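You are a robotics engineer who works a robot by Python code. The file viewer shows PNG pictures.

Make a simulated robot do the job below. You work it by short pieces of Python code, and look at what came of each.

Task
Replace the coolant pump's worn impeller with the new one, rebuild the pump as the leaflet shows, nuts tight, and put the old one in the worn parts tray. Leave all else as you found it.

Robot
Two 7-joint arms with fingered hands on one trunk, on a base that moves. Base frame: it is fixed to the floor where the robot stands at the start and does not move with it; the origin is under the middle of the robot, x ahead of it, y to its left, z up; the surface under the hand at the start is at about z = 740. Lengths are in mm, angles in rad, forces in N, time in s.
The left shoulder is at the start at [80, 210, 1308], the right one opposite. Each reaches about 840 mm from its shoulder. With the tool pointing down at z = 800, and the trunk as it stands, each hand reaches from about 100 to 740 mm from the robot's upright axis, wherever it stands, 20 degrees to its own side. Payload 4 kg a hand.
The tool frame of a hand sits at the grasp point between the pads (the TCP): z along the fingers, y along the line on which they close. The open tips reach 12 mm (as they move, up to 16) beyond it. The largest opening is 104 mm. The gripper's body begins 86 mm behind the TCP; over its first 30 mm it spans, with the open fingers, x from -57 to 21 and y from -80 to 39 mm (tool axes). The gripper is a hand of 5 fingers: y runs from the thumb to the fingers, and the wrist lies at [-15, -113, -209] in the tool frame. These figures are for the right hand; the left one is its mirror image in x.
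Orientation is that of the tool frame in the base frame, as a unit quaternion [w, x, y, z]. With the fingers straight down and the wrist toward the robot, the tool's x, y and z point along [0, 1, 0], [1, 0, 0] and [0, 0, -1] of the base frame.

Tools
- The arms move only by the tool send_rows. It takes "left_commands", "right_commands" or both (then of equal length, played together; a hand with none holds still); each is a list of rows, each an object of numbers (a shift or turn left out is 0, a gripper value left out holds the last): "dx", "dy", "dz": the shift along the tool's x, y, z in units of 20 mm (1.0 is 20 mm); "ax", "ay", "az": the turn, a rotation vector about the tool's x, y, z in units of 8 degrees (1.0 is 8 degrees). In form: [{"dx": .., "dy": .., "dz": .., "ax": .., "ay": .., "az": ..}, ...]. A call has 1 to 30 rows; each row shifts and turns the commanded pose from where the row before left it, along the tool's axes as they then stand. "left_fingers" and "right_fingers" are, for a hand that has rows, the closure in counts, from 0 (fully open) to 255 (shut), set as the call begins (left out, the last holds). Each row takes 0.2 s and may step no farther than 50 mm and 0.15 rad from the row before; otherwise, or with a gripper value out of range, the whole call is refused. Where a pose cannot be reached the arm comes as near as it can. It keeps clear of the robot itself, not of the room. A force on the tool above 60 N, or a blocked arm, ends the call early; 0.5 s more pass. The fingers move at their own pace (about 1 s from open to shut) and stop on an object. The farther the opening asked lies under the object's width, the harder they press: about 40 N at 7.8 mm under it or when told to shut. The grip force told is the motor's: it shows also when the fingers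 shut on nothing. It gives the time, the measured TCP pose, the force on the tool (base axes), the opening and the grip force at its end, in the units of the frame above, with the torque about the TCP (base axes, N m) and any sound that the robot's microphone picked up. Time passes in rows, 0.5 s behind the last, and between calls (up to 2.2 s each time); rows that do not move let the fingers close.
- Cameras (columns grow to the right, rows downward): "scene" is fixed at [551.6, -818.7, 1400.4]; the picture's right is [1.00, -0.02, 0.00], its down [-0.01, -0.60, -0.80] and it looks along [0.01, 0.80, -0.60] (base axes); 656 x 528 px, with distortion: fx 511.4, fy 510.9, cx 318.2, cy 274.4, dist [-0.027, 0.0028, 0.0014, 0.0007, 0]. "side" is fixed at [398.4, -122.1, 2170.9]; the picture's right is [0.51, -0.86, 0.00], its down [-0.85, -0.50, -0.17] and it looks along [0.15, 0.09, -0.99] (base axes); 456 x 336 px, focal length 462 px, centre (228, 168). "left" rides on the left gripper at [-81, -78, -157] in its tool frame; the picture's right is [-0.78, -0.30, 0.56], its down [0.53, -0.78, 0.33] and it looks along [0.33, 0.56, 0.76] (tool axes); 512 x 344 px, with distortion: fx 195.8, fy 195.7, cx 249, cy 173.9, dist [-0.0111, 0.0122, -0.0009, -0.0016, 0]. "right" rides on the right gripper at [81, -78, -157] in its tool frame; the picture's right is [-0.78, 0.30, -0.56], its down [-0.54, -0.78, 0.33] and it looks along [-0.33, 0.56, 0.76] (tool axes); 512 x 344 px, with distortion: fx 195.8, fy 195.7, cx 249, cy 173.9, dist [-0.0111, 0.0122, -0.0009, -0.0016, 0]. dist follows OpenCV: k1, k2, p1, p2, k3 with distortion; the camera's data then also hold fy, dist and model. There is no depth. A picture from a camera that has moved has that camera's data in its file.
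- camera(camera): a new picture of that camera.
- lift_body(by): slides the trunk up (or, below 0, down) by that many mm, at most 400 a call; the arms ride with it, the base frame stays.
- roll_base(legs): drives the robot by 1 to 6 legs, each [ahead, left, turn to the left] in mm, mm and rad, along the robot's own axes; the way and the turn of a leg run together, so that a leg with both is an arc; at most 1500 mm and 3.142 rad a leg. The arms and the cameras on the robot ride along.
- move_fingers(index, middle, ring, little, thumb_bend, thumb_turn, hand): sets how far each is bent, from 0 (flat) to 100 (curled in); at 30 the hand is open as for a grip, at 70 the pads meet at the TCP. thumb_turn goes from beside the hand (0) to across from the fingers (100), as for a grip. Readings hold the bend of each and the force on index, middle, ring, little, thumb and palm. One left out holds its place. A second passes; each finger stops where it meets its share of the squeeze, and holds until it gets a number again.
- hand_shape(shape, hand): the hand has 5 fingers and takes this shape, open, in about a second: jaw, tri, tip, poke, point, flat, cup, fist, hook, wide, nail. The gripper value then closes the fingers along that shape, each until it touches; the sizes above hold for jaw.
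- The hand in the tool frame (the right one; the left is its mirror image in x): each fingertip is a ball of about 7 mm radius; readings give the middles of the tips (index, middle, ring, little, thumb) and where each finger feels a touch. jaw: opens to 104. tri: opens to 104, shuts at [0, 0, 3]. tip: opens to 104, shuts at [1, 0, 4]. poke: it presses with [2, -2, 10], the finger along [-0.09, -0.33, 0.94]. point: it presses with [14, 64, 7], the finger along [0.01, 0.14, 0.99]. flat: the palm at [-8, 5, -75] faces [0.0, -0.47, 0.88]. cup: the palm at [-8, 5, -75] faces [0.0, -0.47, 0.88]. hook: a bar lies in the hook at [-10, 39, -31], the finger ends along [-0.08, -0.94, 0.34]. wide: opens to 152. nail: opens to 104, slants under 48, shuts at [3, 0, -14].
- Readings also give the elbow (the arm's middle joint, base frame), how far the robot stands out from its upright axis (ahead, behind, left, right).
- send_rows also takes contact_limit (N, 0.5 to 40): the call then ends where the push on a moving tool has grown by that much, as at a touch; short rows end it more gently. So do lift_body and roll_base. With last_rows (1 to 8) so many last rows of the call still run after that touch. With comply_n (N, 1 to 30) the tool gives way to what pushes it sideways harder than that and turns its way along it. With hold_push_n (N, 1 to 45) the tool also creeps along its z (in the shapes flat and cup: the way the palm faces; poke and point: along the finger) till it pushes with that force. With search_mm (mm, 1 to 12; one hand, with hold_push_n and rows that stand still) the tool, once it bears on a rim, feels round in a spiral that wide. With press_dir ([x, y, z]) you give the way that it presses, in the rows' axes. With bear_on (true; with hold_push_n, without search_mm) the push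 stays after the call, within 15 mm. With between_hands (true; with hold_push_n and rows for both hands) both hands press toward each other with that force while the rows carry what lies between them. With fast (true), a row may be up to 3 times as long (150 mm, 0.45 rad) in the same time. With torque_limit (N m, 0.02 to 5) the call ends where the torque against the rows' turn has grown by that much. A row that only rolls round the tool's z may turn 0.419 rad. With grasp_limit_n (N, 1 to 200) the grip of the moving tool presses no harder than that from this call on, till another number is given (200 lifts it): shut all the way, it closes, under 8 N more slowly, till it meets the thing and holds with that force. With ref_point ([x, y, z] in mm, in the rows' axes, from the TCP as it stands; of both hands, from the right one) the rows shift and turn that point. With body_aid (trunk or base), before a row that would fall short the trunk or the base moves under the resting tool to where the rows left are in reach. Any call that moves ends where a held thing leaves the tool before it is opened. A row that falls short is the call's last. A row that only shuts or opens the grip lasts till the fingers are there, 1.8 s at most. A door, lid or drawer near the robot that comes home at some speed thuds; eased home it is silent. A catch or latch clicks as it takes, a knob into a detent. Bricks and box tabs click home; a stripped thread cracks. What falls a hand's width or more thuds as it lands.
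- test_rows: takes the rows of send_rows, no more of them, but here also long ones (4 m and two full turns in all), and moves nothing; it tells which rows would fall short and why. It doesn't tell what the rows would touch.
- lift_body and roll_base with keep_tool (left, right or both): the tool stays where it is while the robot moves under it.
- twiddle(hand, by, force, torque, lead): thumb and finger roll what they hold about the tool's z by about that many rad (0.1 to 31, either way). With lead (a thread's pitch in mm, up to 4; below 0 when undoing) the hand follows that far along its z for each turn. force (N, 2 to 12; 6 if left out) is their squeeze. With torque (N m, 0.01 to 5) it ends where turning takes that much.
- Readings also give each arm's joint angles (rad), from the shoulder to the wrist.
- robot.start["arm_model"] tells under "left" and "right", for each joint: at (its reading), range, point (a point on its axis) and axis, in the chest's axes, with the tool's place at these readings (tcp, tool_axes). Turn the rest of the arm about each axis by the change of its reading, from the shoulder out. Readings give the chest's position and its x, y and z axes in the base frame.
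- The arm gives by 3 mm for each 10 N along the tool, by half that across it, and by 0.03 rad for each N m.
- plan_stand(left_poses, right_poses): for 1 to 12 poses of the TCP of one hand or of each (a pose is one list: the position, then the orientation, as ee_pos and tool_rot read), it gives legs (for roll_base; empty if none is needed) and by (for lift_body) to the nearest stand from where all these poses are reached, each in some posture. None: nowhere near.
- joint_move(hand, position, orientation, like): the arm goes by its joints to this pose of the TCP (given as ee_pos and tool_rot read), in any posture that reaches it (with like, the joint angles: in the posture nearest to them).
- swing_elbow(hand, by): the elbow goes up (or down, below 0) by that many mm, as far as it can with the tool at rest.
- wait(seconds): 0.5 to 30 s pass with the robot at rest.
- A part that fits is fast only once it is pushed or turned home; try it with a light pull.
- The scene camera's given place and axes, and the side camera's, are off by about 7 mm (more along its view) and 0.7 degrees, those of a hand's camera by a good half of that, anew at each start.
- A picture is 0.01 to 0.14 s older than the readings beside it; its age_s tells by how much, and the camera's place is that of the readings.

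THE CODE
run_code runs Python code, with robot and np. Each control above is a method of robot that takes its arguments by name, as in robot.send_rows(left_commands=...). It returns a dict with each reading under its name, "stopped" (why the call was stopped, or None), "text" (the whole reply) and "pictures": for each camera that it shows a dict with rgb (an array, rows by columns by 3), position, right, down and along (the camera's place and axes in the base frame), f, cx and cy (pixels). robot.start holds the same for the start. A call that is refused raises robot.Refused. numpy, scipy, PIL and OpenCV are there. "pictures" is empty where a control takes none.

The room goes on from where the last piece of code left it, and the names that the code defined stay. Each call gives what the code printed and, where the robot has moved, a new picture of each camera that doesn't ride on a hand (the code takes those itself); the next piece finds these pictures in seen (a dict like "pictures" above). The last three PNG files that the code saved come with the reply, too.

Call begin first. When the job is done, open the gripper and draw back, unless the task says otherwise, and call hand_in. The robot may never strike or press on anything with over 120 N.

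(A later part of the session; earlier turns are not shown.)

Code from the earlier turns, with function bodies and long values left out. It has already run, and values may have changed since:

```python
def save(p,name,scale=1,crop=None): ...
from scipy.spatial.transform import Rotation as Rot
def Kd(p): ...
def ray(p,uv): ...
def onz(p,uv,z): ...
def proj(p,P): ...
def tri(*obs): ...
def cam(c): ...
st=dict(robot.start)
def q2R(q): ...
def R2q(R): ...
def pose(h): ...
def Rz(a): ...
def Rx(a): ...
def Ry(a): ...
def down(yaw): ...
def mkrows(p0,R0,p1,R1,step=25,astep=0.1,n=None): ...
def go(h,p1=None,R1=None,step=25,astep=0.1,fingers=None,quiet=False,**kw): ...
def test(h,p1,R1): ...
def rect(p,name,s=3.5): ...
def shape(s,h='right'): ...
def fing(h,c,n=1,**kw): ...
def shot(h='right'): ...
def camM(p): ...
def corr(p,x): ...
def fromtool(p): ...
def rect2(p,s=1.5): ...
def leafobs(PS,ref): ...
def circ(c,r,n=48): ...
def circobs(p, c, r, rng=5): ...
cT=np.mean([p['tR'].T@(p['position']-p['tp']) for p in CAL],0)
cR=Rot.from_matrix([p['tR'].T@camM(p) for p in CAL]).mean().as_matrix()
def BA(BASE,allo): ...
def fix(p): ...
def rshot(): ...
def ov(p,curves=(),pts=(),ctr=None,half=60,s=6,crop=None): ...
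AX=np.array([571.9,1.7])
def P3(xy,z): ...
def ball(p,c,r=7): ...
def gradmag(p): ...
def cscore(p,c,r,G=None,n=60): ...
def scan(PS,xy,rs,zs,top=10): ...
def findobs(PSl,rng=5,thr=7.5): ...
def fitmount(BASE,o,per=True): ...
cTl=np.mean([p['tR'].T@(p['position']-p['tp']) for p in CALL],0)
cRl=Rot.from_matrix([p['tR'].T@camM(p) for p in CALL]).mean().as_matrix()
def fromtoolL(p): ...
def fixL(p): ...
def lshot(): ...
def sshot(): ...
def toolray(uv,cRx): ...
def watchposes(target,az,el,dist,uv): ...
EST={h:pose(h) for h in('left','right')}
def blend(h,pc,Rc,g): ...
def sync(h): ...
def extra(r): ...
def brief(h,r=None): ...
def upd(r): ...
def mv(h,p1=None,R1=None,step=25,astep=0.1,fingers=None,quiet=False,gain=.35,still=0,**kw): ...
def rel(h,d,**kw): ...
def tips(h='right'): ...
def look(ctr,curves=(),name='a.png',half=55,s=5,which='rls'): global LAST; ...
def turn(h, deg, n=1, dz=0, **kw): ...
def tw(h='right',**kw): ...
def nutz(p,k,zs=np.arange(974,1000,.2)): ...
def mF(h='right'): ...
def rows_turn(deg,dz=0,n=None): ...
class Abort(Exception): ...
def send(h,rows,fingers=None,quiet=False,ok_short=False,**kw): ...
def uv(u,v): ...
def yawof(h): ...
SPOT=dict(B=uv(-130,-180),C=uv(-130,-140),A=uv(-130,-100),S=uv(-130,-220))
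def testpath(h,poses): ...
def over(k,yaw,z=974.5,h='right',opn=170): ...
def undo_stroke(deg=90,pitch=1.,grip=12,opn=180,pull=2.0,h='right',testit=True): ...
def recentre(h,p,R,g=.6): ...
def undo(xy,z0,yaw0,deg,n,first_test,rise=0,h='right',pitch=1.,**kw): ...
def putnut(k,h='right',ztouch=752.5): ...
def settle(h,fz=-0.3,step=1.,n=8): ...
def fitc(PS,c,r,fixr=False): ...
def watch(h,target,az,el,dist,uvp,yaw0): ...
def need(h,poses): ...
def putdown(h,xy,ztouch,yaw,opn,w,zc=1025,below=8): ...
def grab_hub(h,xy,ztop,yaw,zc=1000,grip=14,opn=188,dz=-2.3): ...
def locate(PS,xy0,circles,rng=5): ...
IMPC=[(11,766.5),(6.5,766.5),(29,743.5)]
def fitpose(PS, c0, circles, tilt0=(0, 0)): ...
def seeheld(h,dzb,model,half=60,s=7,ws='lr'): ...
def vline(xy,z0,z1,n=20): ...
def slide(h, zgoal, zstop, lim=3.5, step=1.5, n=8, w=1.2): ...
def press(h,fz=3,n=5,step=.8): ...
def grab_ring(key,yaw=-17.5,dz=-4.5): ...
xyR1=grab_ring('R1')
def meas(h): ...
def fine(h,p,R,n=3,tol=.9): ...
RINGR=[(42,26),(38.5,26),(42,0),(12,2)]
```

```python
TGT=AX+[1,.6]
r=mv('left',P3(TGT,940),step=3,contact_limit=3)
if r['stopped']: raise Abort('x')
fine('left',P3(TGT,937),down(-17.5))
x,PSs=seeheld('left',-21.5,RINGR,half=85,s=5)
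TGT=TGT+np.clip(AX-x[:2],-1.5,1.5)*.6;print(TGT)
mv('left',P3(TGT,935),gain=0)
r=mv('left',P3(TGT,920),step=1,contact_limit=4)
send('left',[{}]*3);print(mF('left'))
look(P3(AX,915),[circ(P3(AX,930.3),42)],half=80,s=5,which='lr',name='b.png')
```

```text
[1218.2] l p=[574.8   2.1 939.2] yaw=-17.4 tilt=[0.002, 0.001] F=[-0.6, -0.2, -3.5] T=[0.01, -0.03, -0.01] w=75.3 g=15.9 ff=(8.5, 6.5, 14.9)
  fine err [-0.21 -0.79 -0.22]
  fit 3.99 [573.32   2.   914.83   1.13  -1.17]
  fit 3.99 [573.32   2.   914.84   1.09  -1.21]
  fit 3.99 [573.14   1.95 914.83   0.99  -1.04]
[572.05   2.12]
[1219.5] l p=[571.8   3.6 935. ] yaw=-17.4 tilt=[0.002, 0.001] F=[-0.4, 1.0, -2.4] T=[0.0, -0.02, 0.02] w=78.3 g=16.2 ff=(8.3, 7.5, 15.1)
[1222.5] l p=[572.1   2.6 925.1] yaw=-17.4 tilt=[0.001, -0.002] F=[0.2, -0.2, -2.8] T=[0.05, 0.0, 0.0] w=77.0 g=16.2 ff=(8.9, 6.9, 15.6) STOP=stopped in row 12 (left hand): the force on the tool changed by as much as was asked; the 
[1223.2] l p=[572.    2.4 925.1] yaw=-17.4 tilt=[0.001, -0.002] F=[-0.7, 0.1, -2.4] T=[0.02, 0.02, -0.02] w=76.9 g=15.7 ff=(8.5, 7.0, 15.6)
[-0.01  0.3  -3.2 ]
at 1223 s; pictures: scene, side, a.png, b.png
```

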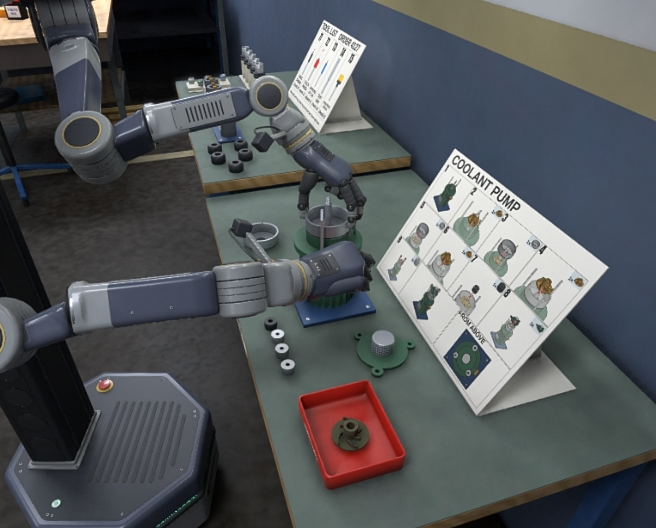

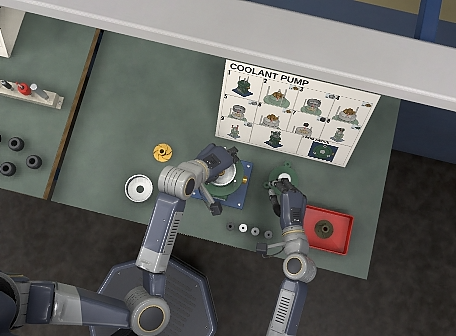

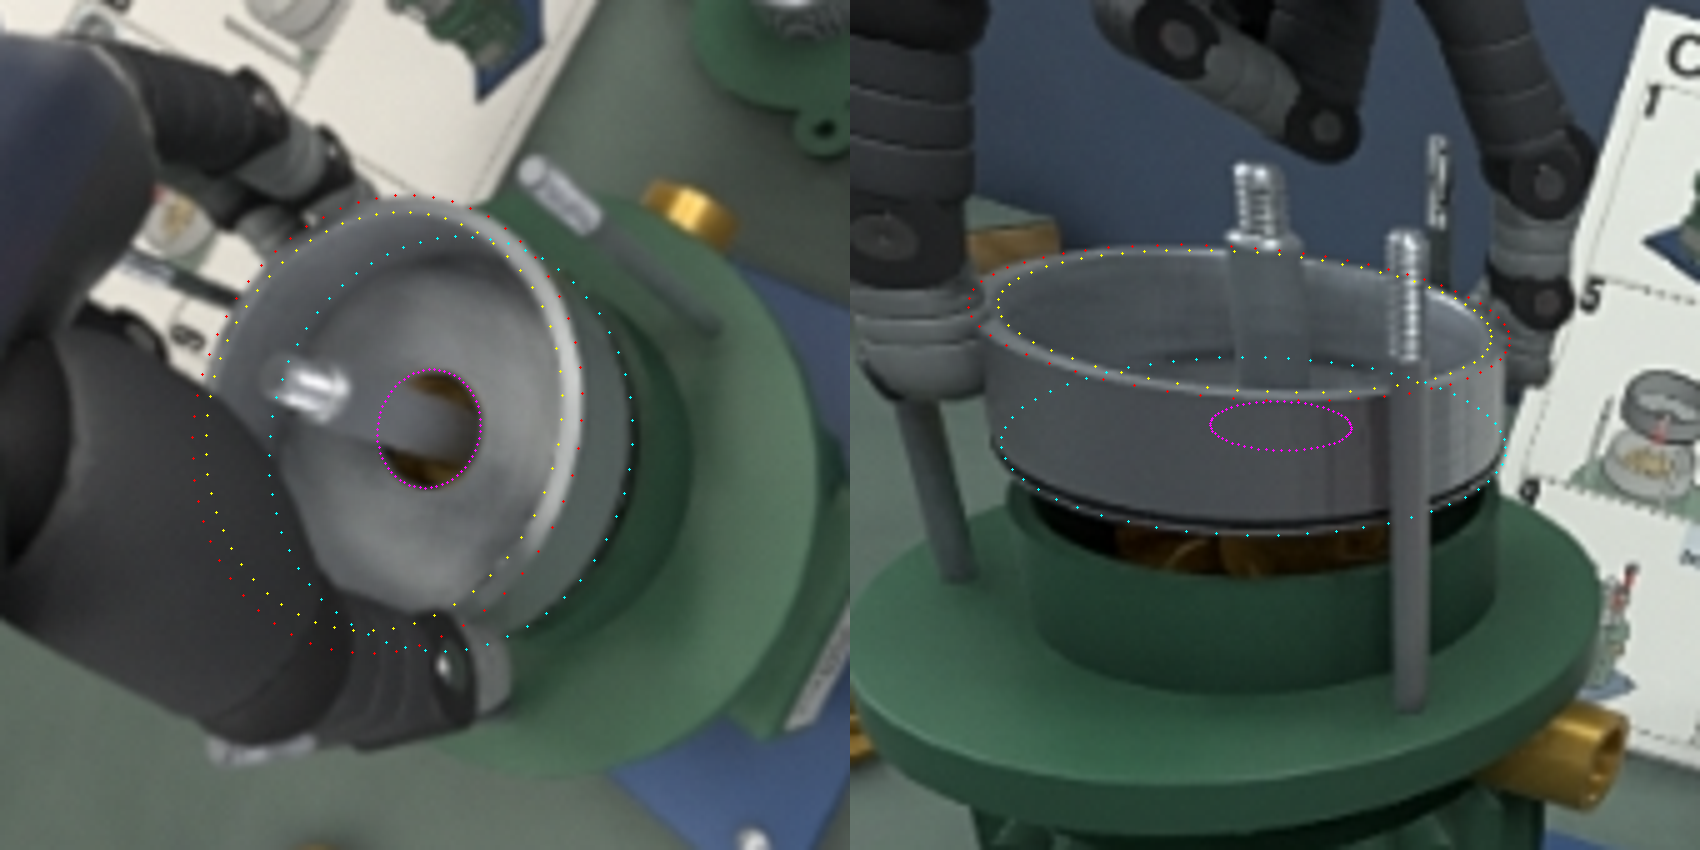

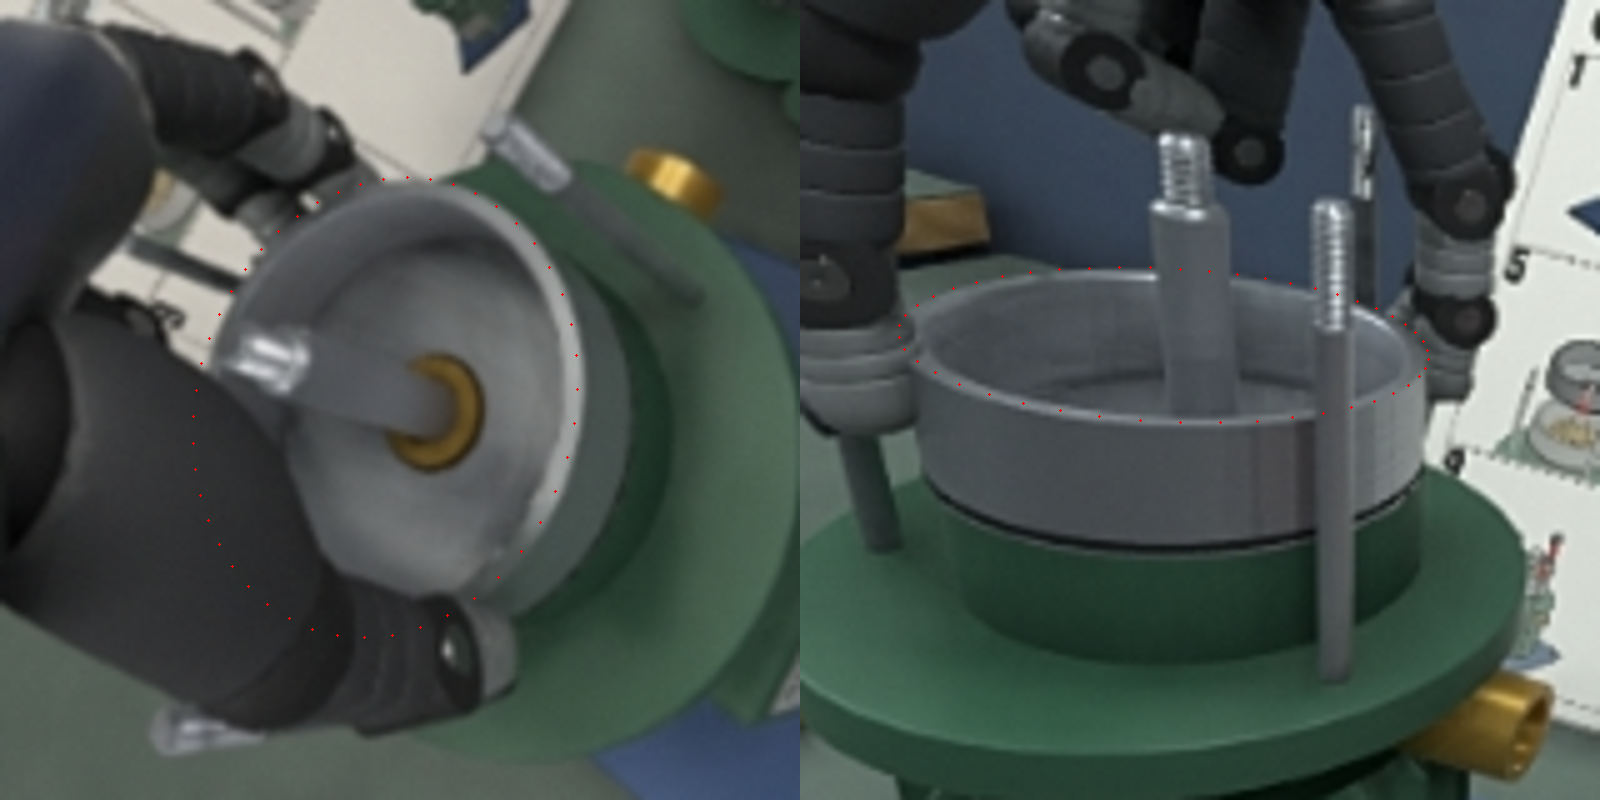

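```python
print(press('left',fz=2.5,n=6))
send('left',[{}]*4,fingers=0);tips('left')
r=mv('left',P3(EST['left'][0],995),step=3.5,contact_limit=3)
if r['stopped']: raise Abort('x')
mv('left',[590,70,1005],down(-10),still=2,fingers=180)
PSs=[lshot(),rshot()];x,cv=fitpose(PSs,P3(AX,904.3),[(42,26),(38.5,26),(42,0.8)])
save(np.hstack([ov(p,cv,ctr=P3(AX,920),half=65,s=6) for p in PSs]),'b.png')
def grab_imp(key,yaw):
    h='left';xy=SPOT[key]
    mv(h,P3(xy,1000),down(yaw),fingers=180,quiet=True);mv(h,P3(xy,825),quiet=True,still=2)
    xy=locate([lshot()],xy,IMPC);print(key,xy,xy-SPOT[key])
    fine(h,P3(xy,785),down(yaw));send(h,[{}]*2,fingers=186,quiet=True)
    r=mv(h,P3(xy,765),step=1.5,contact_limit=2)
    if r['stopped']:
        tips(h)
        if EST[h][0][2]>767.5: raise Abort('touch high')
    else: fine(h,P3(xy,765),down(yaw),n=1,tol=1.2)
    send(h,[{}]*10,fingers=255,grasp_limit_n=14);tips(h);print('  mid',st[h+'_fingertips'][1],mF(h))
    rel(h,[0,0,10],step=2.5,still=2,quiet=True);print('  weight',mF(h))
    mv(h,P3(xy,1010),step=15,quiet=True)
grab_imp('I2',0)
mv('left',P3(AX,1005),down(28),step=15,still=1)
fine('left',P3(AX+[.5,-.5],1002),down(28))
IMPR=[(11,26),(6.5,26),(29,3),(29,1)]
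x,PSs=seeheld('left',-24.5,IMPR)
```

```text
z 924.8 [ 0.14 -0.41 -1.24]
  z 924.6 [-0.15 -0.39  0.73]
  z 925.9 [-0.18  0.11  1.83]
  z 925.7 [-0.26 -0.04  3.39]
True
[1230.5] l p=[572.1   2.4 925.9] yaw=-17.4 tilt=[0.001, -0.002] F=[-1.2, 0.6, -0.7] T=[0.03, -0.02, 0.0] w=104.1 g=0.1 ff=(0.0, 0.0, 0.0)
   tips [-9.4 58.3  2.8] [  0.8 -60.6   0.7] touch None meanF None
[1235.1] l p=[571.4   1.7 995. ] yaw=-17.4 tilt=[0.001, -0.002] F=[-0.5, -0.4, -1.2] T=[0.02, 0.01, 0.02] w=104.1 g=0.0 ff=(0.1, 0.0, 0.2)
[1236.6] l p=[ 589.4   69.7 1004.6] yaw=-10.2 tilt=[-0.001, 0.002] F=[-0.2, -0.5, -0.1] T=[0.03, 0.0, -0.01] w=32.2 g=0.0 ff=(0.0, 0.0, 0.1)
  fit 5.99 [571.14   1.4  904.46   0.29  -0.72]
  fit 5.99 [571.15   1.43 904.45   0.38  -0.67]
  fit 5.99 [571.12   1.43 904.44   0.27  -0.74]
I2 [552.2  205.57] [-1.25  0.75]
  fine err [0.27 0.03 0.61]
[1246.9] l p=[552.9 204.9 764.7] yaw=0.0 tilt=[0.001, -0.004] F=[0.1, -0.4, -0.7] T=[0.01, 0.01, -0.01] w=27.5 g=0.0 ff=(0.0, 0.0, 0.0)
  fine err [ 0.5  -0.62  0.15]
[1249.6] l p=[552.9 204.6 764.4] yaw=0.0 tilt=[0.001, -0.004] F=[-0.8, -0.2, -1.2] T=[0.05, 0.03, -0.01] w=13.9 g=13.7 ff=(7.0, 6.8, 11.9)
   tips [-8.8 13.2  4.2] [  0.3 -13.9   2.3] touch [[-6.8, 10.4, 3.6], [5.2, 10.5, 3.6], None, None, [-0.2, -8.8, 3.2]] meanF None
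  mid [8.7, 14.1, 3.1] [-0.09 -0.13  0.09]
  weight [ 0.   -0.25 -0.96]
[1257.8] l p=[ 572.3    0.9 1005.6] yaw=27.8 tilt=[0.0, 0.004] F=[0.2, 0.3, -1.8] T=[0.03, 0.01, 0.01] w=12.6 g=13.5 ff=(7.4, 7.8, 12.5)
  fine err [ 0.53 -0.01  0.17]
  fit 3.94 [574.56   2.31 977.1   -1.18   1.74]
  fit 3.94 [574.68   2.55 977.03  -0.66   1.46]
  fit 3.94 [574.57   2.27 977.09  -1.09   1.68]
at 1259 s; pictures: scene, side, b.png, a.png
```

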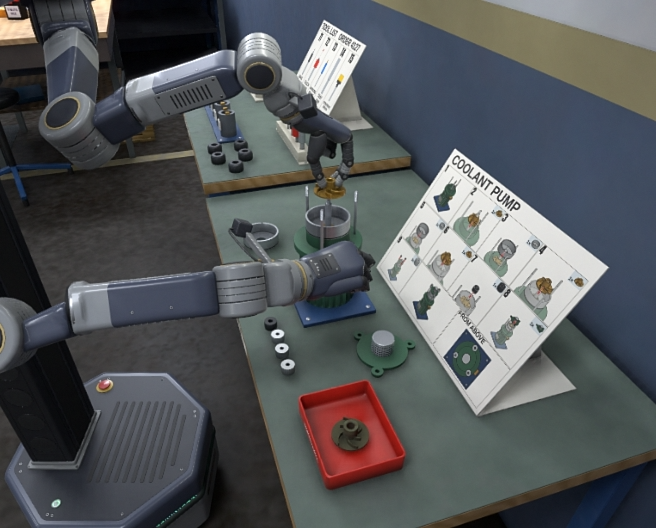

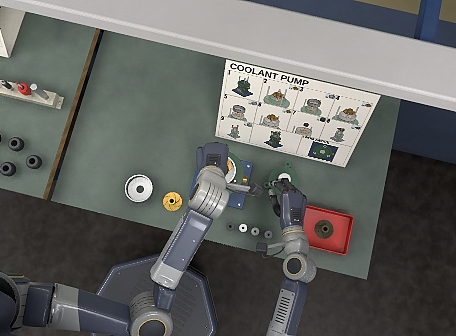

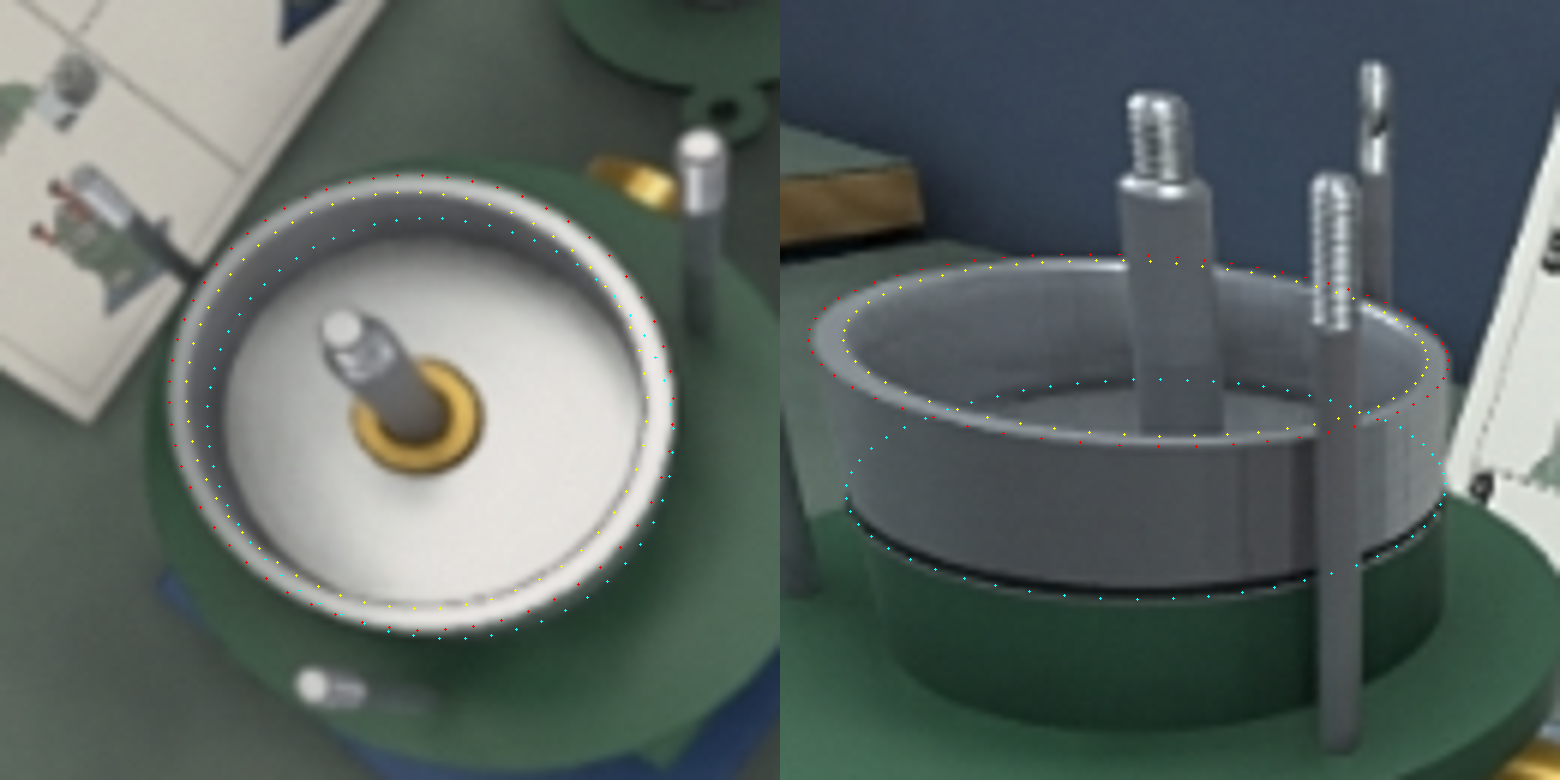

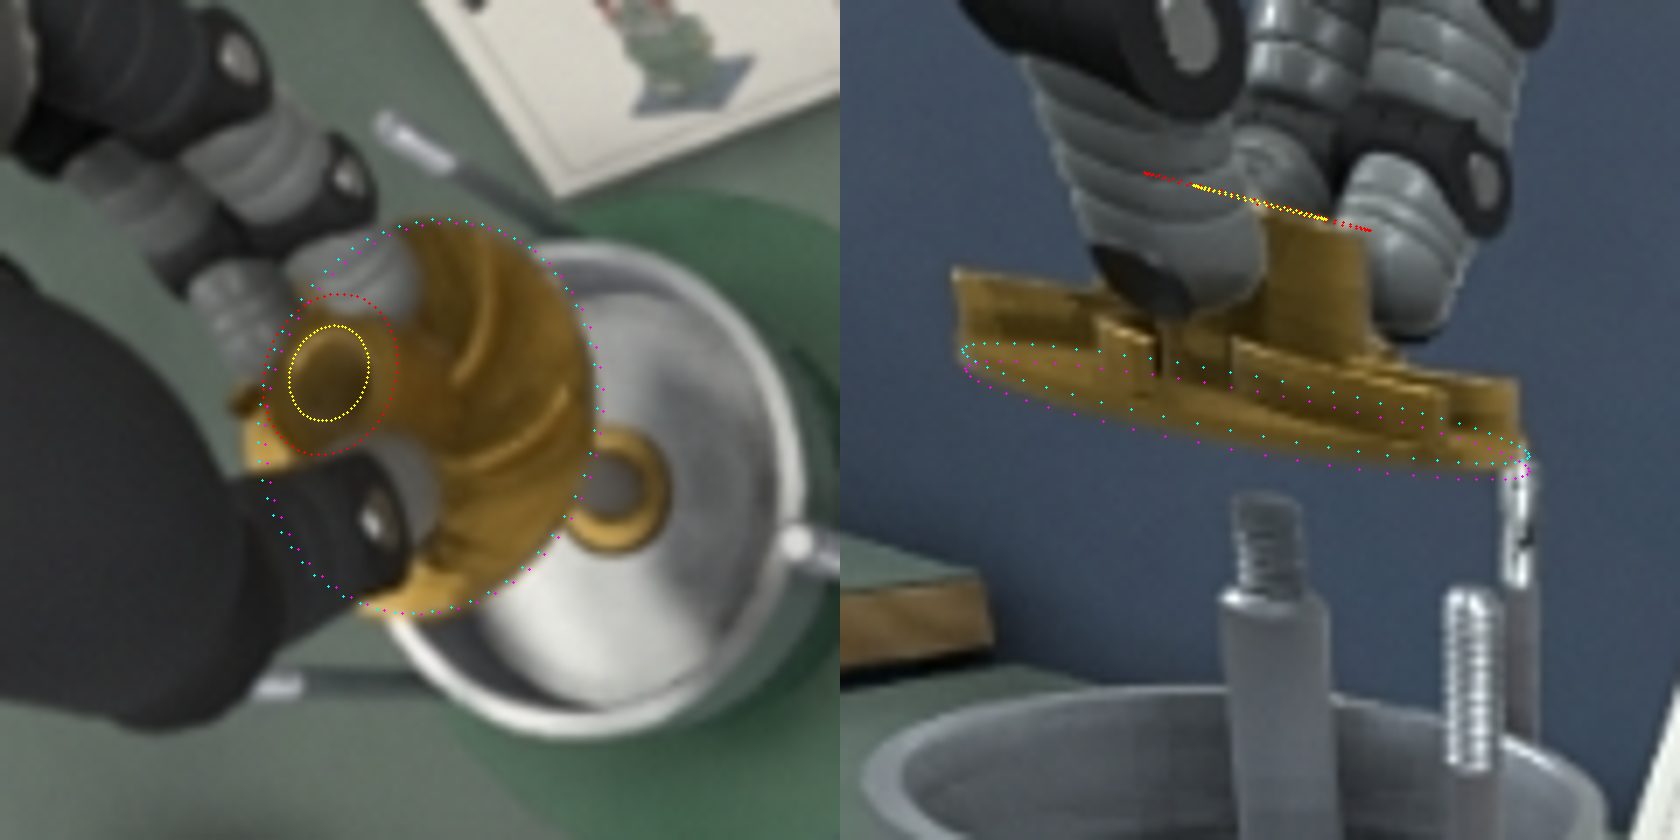

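```python
TGT=EST['left'][0][:2]+[-1.5,-.9]
mv('left',P3(TGT,999),gain=0)
r=mv('left',P3(TGT,965),step=1.5,contact_limit=2.5);tips('left')
if r['stopped']:
    look(P3(AX,965),half=60,s=7,which='lr');raise Abort('stopped')
send('left',[{}]*3,quiet=True)
print(slide('left',925,934))
print(press('left'))
look(P3(AX,940),[circ(P3(AX,932.3),11,24)],half=70,s=6,which='lr')
```

```text
[1259.7] l p=[ 571.   -0. 1000.] yaw=28.0 tilt=[-0.002, -0.003] F=[-0.1, -0.4, -0.2] T=[-0.01, 0.02, 0.02] w=12.6 g=13.8 ff=(7.5, 7.7, 12.4)
[1264.7] l p=[571.6   0.1 965.1] yaw=28.0 tilt=[-0.002, -0.003] F=[0.8, 0.4, -1.0] T=[0.0, -0.01, 0.01] w=12.6 g=13.9 ff=(8.8, 8.0, 12.1)
   tips [-8.5 11.6  4.2] [  1.  -13.6   3. ] touch [[-5.7, 9.3, 4.0], [4.8, 11.4, 4.3], None, None, [1.1, -8.7, 2.9]] meanF None
[1272.1] l p=[570.    1.4 931.6] yaw=28.0 tilt=[-0.001, -0.002] F=[0.2, -0.1, -0.2] T=[0.01, -0.03, 0.0] w=13.8 g=13.8 ff=(8.9, 8.0, 12.7)
    F [ 0.16 -0.21  0.38] True [[-6.2, 9.3, 3.6], [5.6, 10.0, 3.7], None, None, [-0.4, -9.1, 2.8]]
True
  z 931.5 [-0.16 -0.07  1.62]
  z 931.5 [0.47 0.   1.98]
  z 931.5 [-0.29  0.1   3.47]
True
at 1275 s; pictures: scene, side, a.png
```

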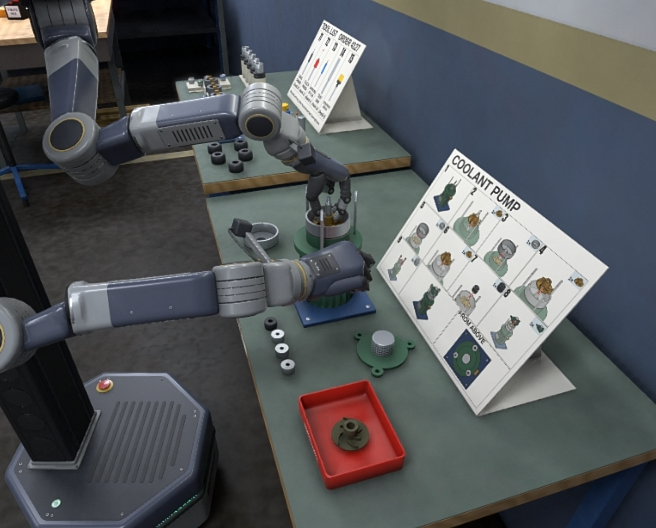

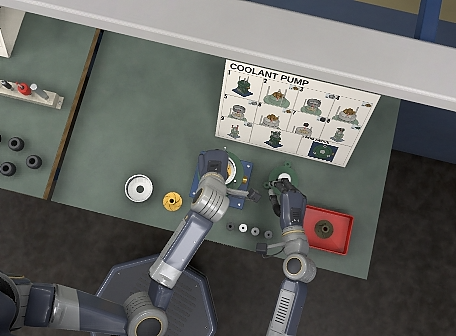

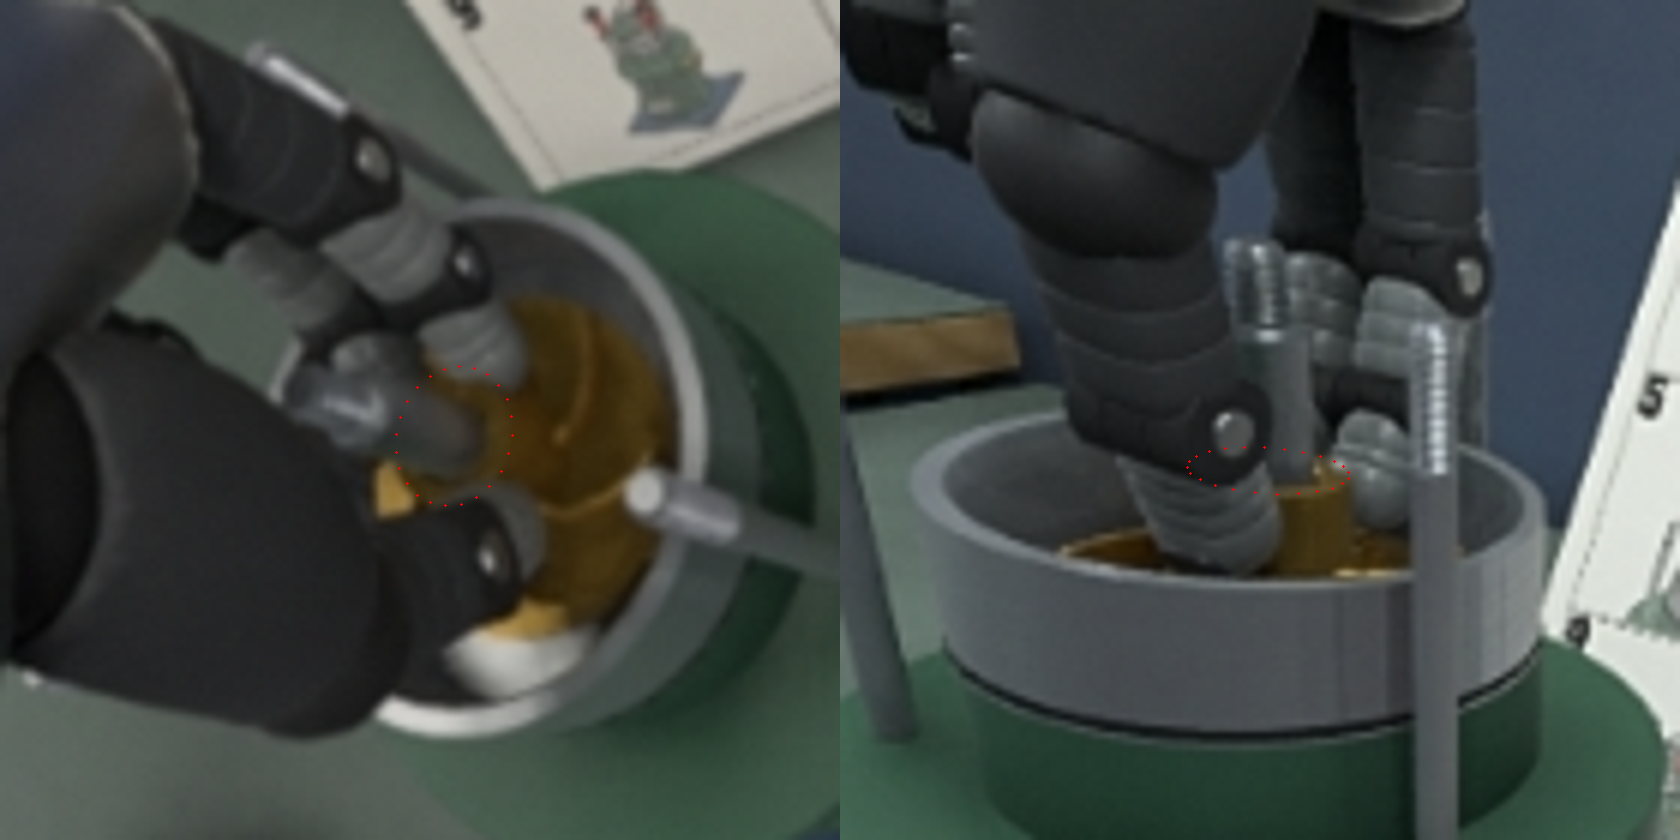

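```python
send('left',[{}]*4,fingers=195);tips('left')
r=mv('left',P3(EST['left'][0],990),step=3.5,contact_limit=3)
if r['stopped']: raise Abort('x')
mv('left',[600,65,1005],down(-5),still=2)
look(P3(AX,925),[circ(P3(AX,932.3),11,24),circ(P3(AX,930.3),42)],half=60,s=7,which='lr')
def grab_ring(key,yaw=-17.5,dz=-4.5):
    h='left';xy=SPOT[key]
    mv(h,P3(xy,1000),down(yaw),fingers=0,quiet=True);mv(h,P3(xy,830),quiet=True,still=2)
    xy=locate([lshot()],xy,[(42,769),(38.5,769)]);print(key,xy,xy-SPOT[key])
    fine(h,P3(xy,790),down(yaw))
    r=mv(h,P3(xy,769+dz),step=3,contact_limit=2.5)
    if r['stopped']: raise Abort('touch')
    fine(h,P3(xy+[-.3,.1],769+dz),down(yaw))
    send(h,[{}]*9,fingers=255,grasp_limit_n=16);tips(h);print('  mid',st[h+'_fingertips'][1],mF(h))
    save(ov(lshot(),[circ(P3(xy,769),42)],ctr=P3(xy,769),half=90,s=5),'b.png')
    return xy
xyR2=grab_ring('R2')
```

```text
[1277.8] l p=[570.3   1.3 932.2] yaw=27.9 tilt=[-0.001, -0.002] F=[-0.5, -0.3, -0.7] T=[0.01, -0.01, 0.0] w=23.4 g=0.1 ff=(0.0, 0.0, 0.0)
   tips [-8.5 18.9  4.1] [ -0.3 -19.5   3. ] touch None meanF None
[1281.7] l p=[571.3   0.5 988.8] yaw=27.9 tilt=[-0.001, -0.002] F=[0.6, -0.8, 1.1] T=[0.04, -0.01, 0.0] w=23.5 g=0.1 ff=(0.1, 0.1, 0.0)
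[1283.5] l p=[ 600.    63.9 1004.2] yaw=-5.1 tilt=[0.007, 0.001] F=[-0.1, -0.1, 0.7] T=[0.01, 0.0, -0.01] w=23.5 g=0.1 ff=(0.0, 0.0, 0.0)
R2 [418.44 205.01] [ 1.   -1.25]
  fine err [-0.07 -0.55 -0.63]
[1294.4] l p=[419.2 205.2 765.8] yaw=-17.6 tilt=[-0.0, -0.003] F=[-0.2, 1.4, 1.2] T=[0.0, 0.0, 0.0] w=96.8 g=0.0 ff=(0.0, 0.0, 0.0)
  fine err [-2.07 -0.75  0.52]
[1300.0] l p=[415.9 204.6 764.6] yaw=-17.6 tilt=[-0.01, 0.0] F=[-0.2, 0.8, 0.0] T=[0.03, 0.02, 0.06] w=77.1 g=16.4 ff=(7.4, 7.2, 14.8)
   tips [-8.6 46.9  4.6] [  0.8 -44.4   3.1] touch [[-9.7, 43.2, 3.5], [6.9, 43.2, 4.3], None, None, [-0.4, -40.4, 3.4]] meanF None
  mid [9.3, 46.9, 4.5] [0.11 0.3  0.22]
at 1300 s; pictures: scene, side, a.png, b.png
```

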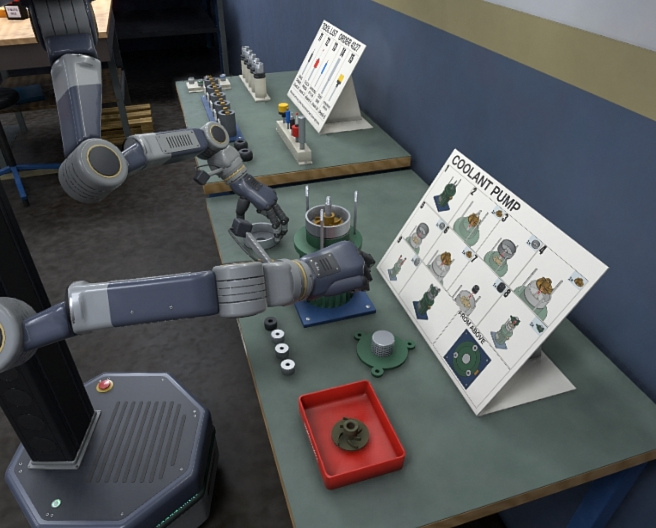

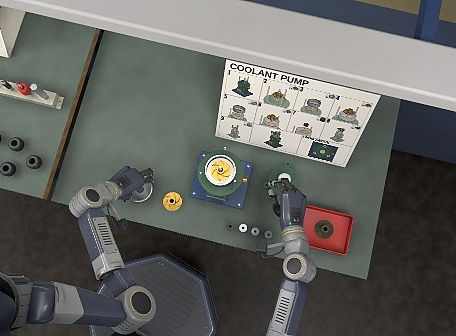

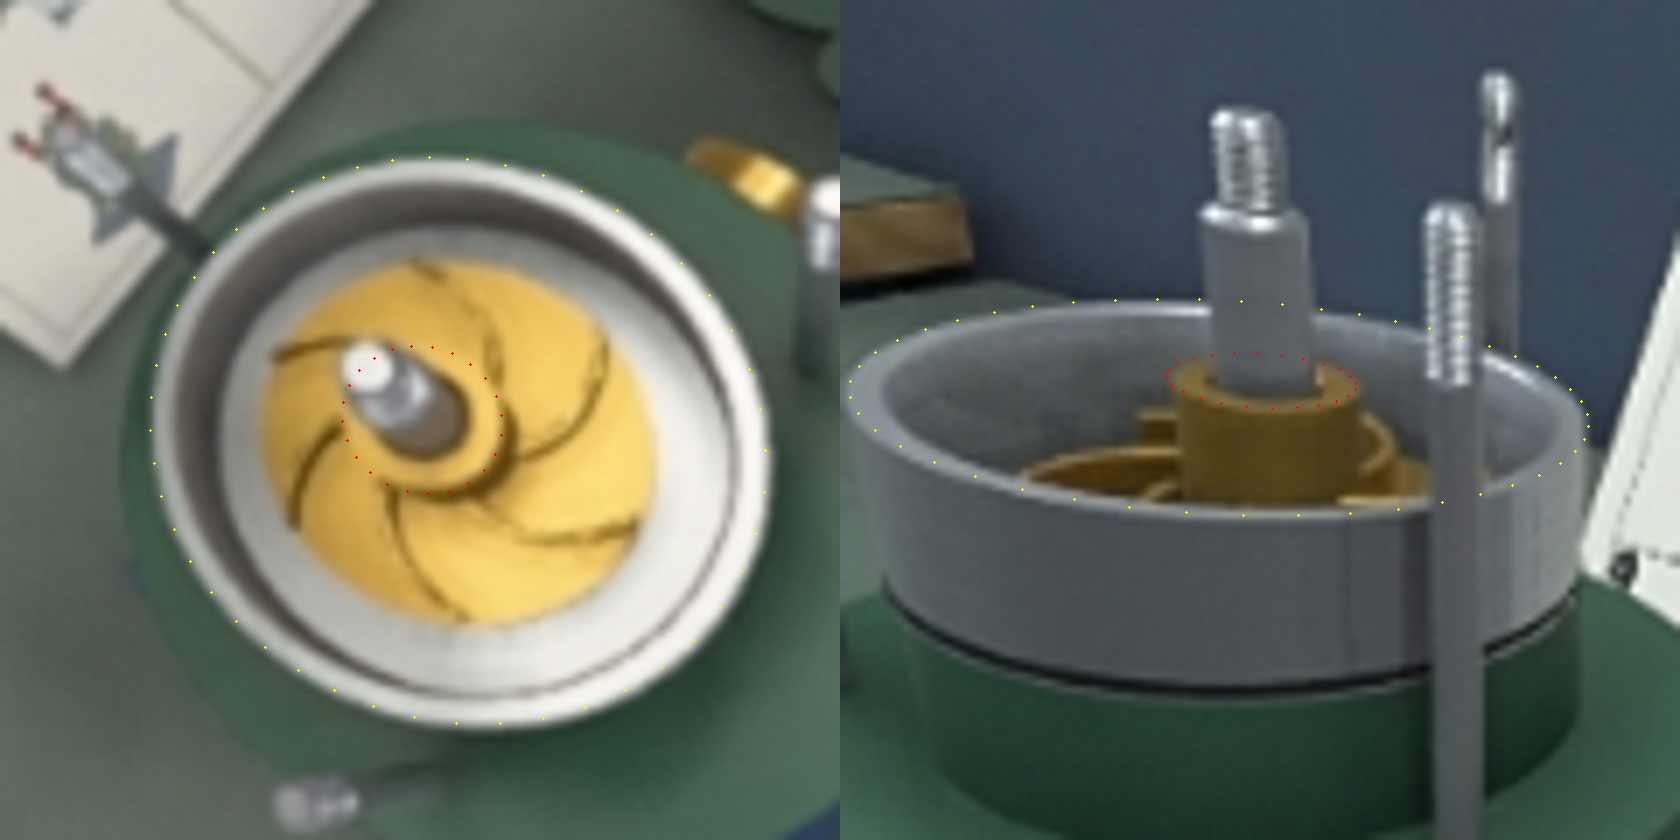

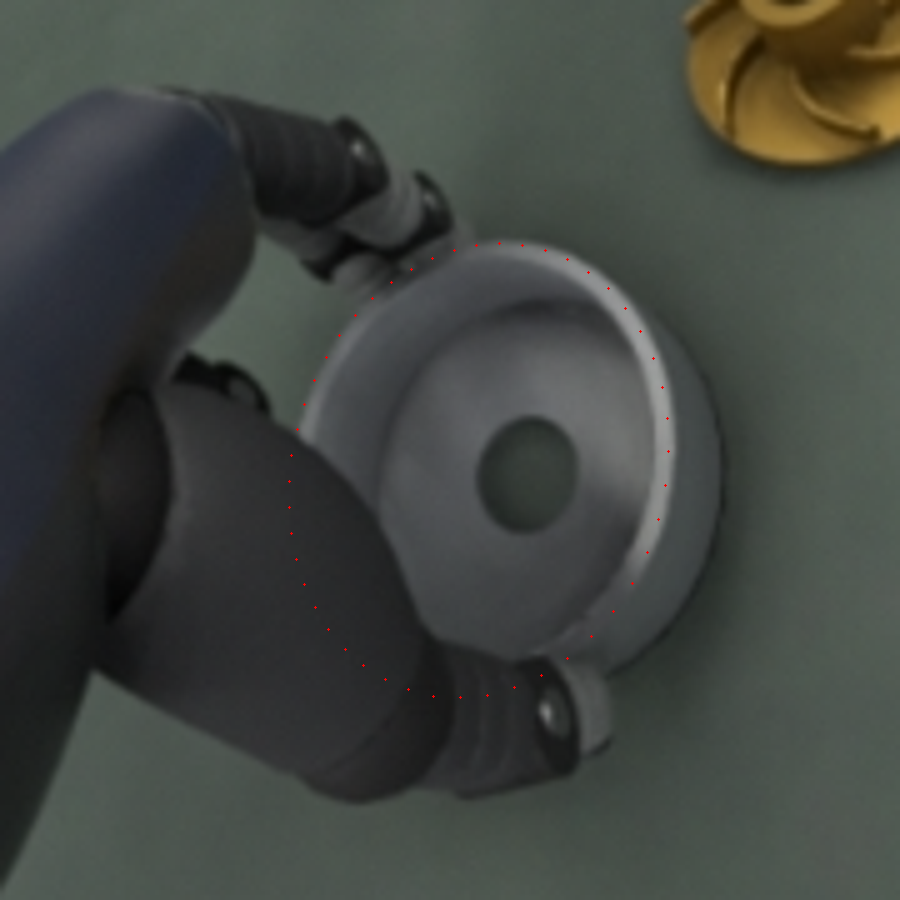

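```python
sync('left')
rel('left',[0,0,10],step=2.5,still=2);print(mF('left'))
mv('left',P3(EST['left'][0],1012),step=15,quiet=True)
TGT=AX+[-1.5,.5]
mv('left',P3(TGT,1008),down(-17.5),step=15,still=2)
fine('left',P3(TGT,1005),down(-17.5))
x,PSs=seeheld('left',-21.5,RINGR,half=85,s=5)
if np.linalg.norm(x[:2]-AX)>3.5 or np.abs(x[3:]).max()>4: raise Abort('off')
TGT=TGT+(AX-x[:2])*.7
r=mv('left',P3(TGT,966),step=3,contact_limit=3)
if r['stopped']: raise Abort('x')
fine('left',P3(TGT,963),down(-17.5))
x,PSs=seeheld('left',-21.5,RINGR,half=85,s=5);print(TGT)
```

```text
[1301.3] l p=[416.7 204.2 775.3] yaw=-17.7 tilt=[-0.006, -0.005] F=[-0.3, 0.7, -4.2] T=[-0.01, 0.01, 0.03] w=77.2 g=16.5 ff=(7.6, 7.0, 14.7)
[-0.23 -0.01 -3.46]
[1309.4] l p=[ 571.2    0.6 1007.8] yaw=-17.1 tilt=[0.004, 0.001] F=[-0.2, 0.4, -3.7] T=[0.01, 0.01, -0.01] w=77.1 g=16.4 ff=(7.5, 6.9, 14.7)
  fine err [-0.09  1.23  1.28]
  fit 4.09 [571.1    1.63 984.95  -0.56   1.37]
  fit 4.09 [571.14   1.63 984.91  -0.61   1.3 ]
  fit 4.08 [571.25   1.69 984.96  -0.48   1.26]
[1314.7] l p=[570.1   3.2 967. ] yaw=-17.7 tilt=[-0.001, 0.002] F=[0.1, -0.2, -3.1] T=[0.0, 0.01, -0.01] w=77.1 g=16.1 ff=(7.6, 6.9, 14.5)
  fine err [-0.03 -1.41  0.93]
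  fit 3.87 [572.82   0.58 941.16   0.85  -0.92]
  fit 3.87 [572.74   0.55 941.21   0.84  -0.99]
  fit 3.87 [572.88   0.55 941.16   0.89  -0.88]
[570.96   2.25]
at 1317 s; pictures: scene, side, a.png
```

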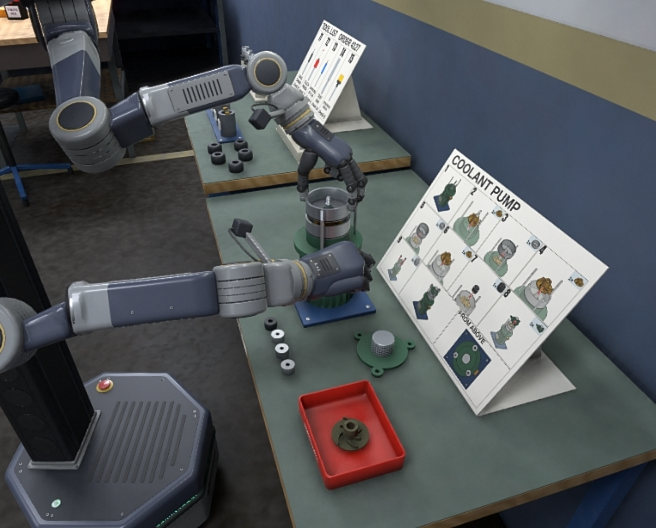

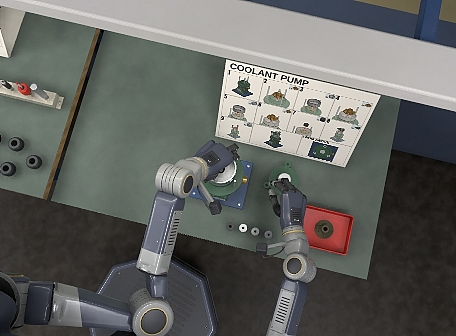

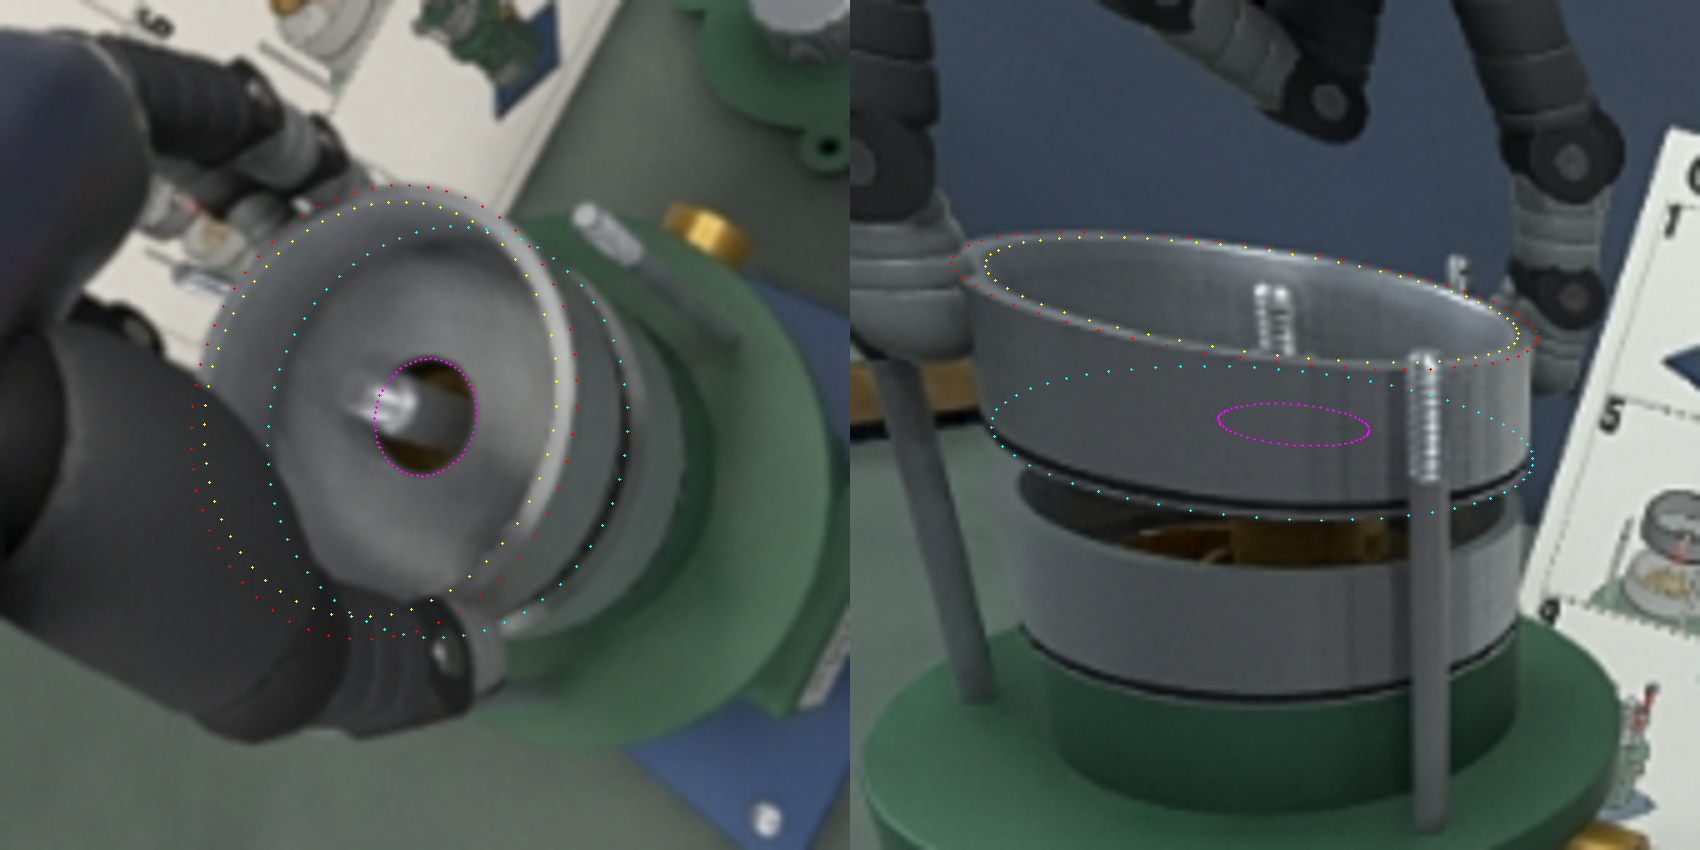

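```python
TGT=TGT+(AX-x[:2])*.8
mv('left',P3(TGT,961),gain=0)
r=mv('left',P3(TGT,946),step=1,contact_limit=4)
send('left',[{}]*3);print(mF('left'))
if EST['left'][0][2]<953: print(press('left',fz=2.5,n=6))
look(P3(AX,941),[circ(P3(AX,956),42)],half=80,s=5,which='lr',name='b.png')
```

```text
[1317.2] l p=[569.7   3.8 961.3] yaw=-17.6 tilt=[-0.001, 0.002] F=[0.7, 0.1, -2.9] T=[-0.05, 0.01, 0.01] w=77.1 g=16.0 ff=(7.6, 6.9, 14.4)
[1320.2] l p=[570.1   2.9 952.7] yaw=-17.6 tilt=[-0.001, 0.002] F=[1.0, -0.1, -2.3] T=[0.01, 0.05, -0.01] w=77.0 g=16.3 ff=(7.6, 7.0, 14.5) STOP=stopped in row 13 (left hand): the force on the tool changed by as much as was asked; the 
[1320.8] l p=[570.1   2.9 952.7] yaw=-17.6 tilt=[-0.001, 0.002] F=[0.1, -0.2, -2.3] T=[0.01, 0.03, 0.0] w=77.0 g=16.1 ff=(7.5, 6.9, 14.6)
[ 0.2  -0.35 -1.97]
  z 952.5 [-0.37  0.02 -1.25]
  z 953.3 [-0.58  0.07  0.41]
  z 953.3 [ 0.18 -0.03  1.69]
  z 953.1 [-0.37  0.31  3.07]
True
at 1325 s; pictures: scene, side, b.png
```

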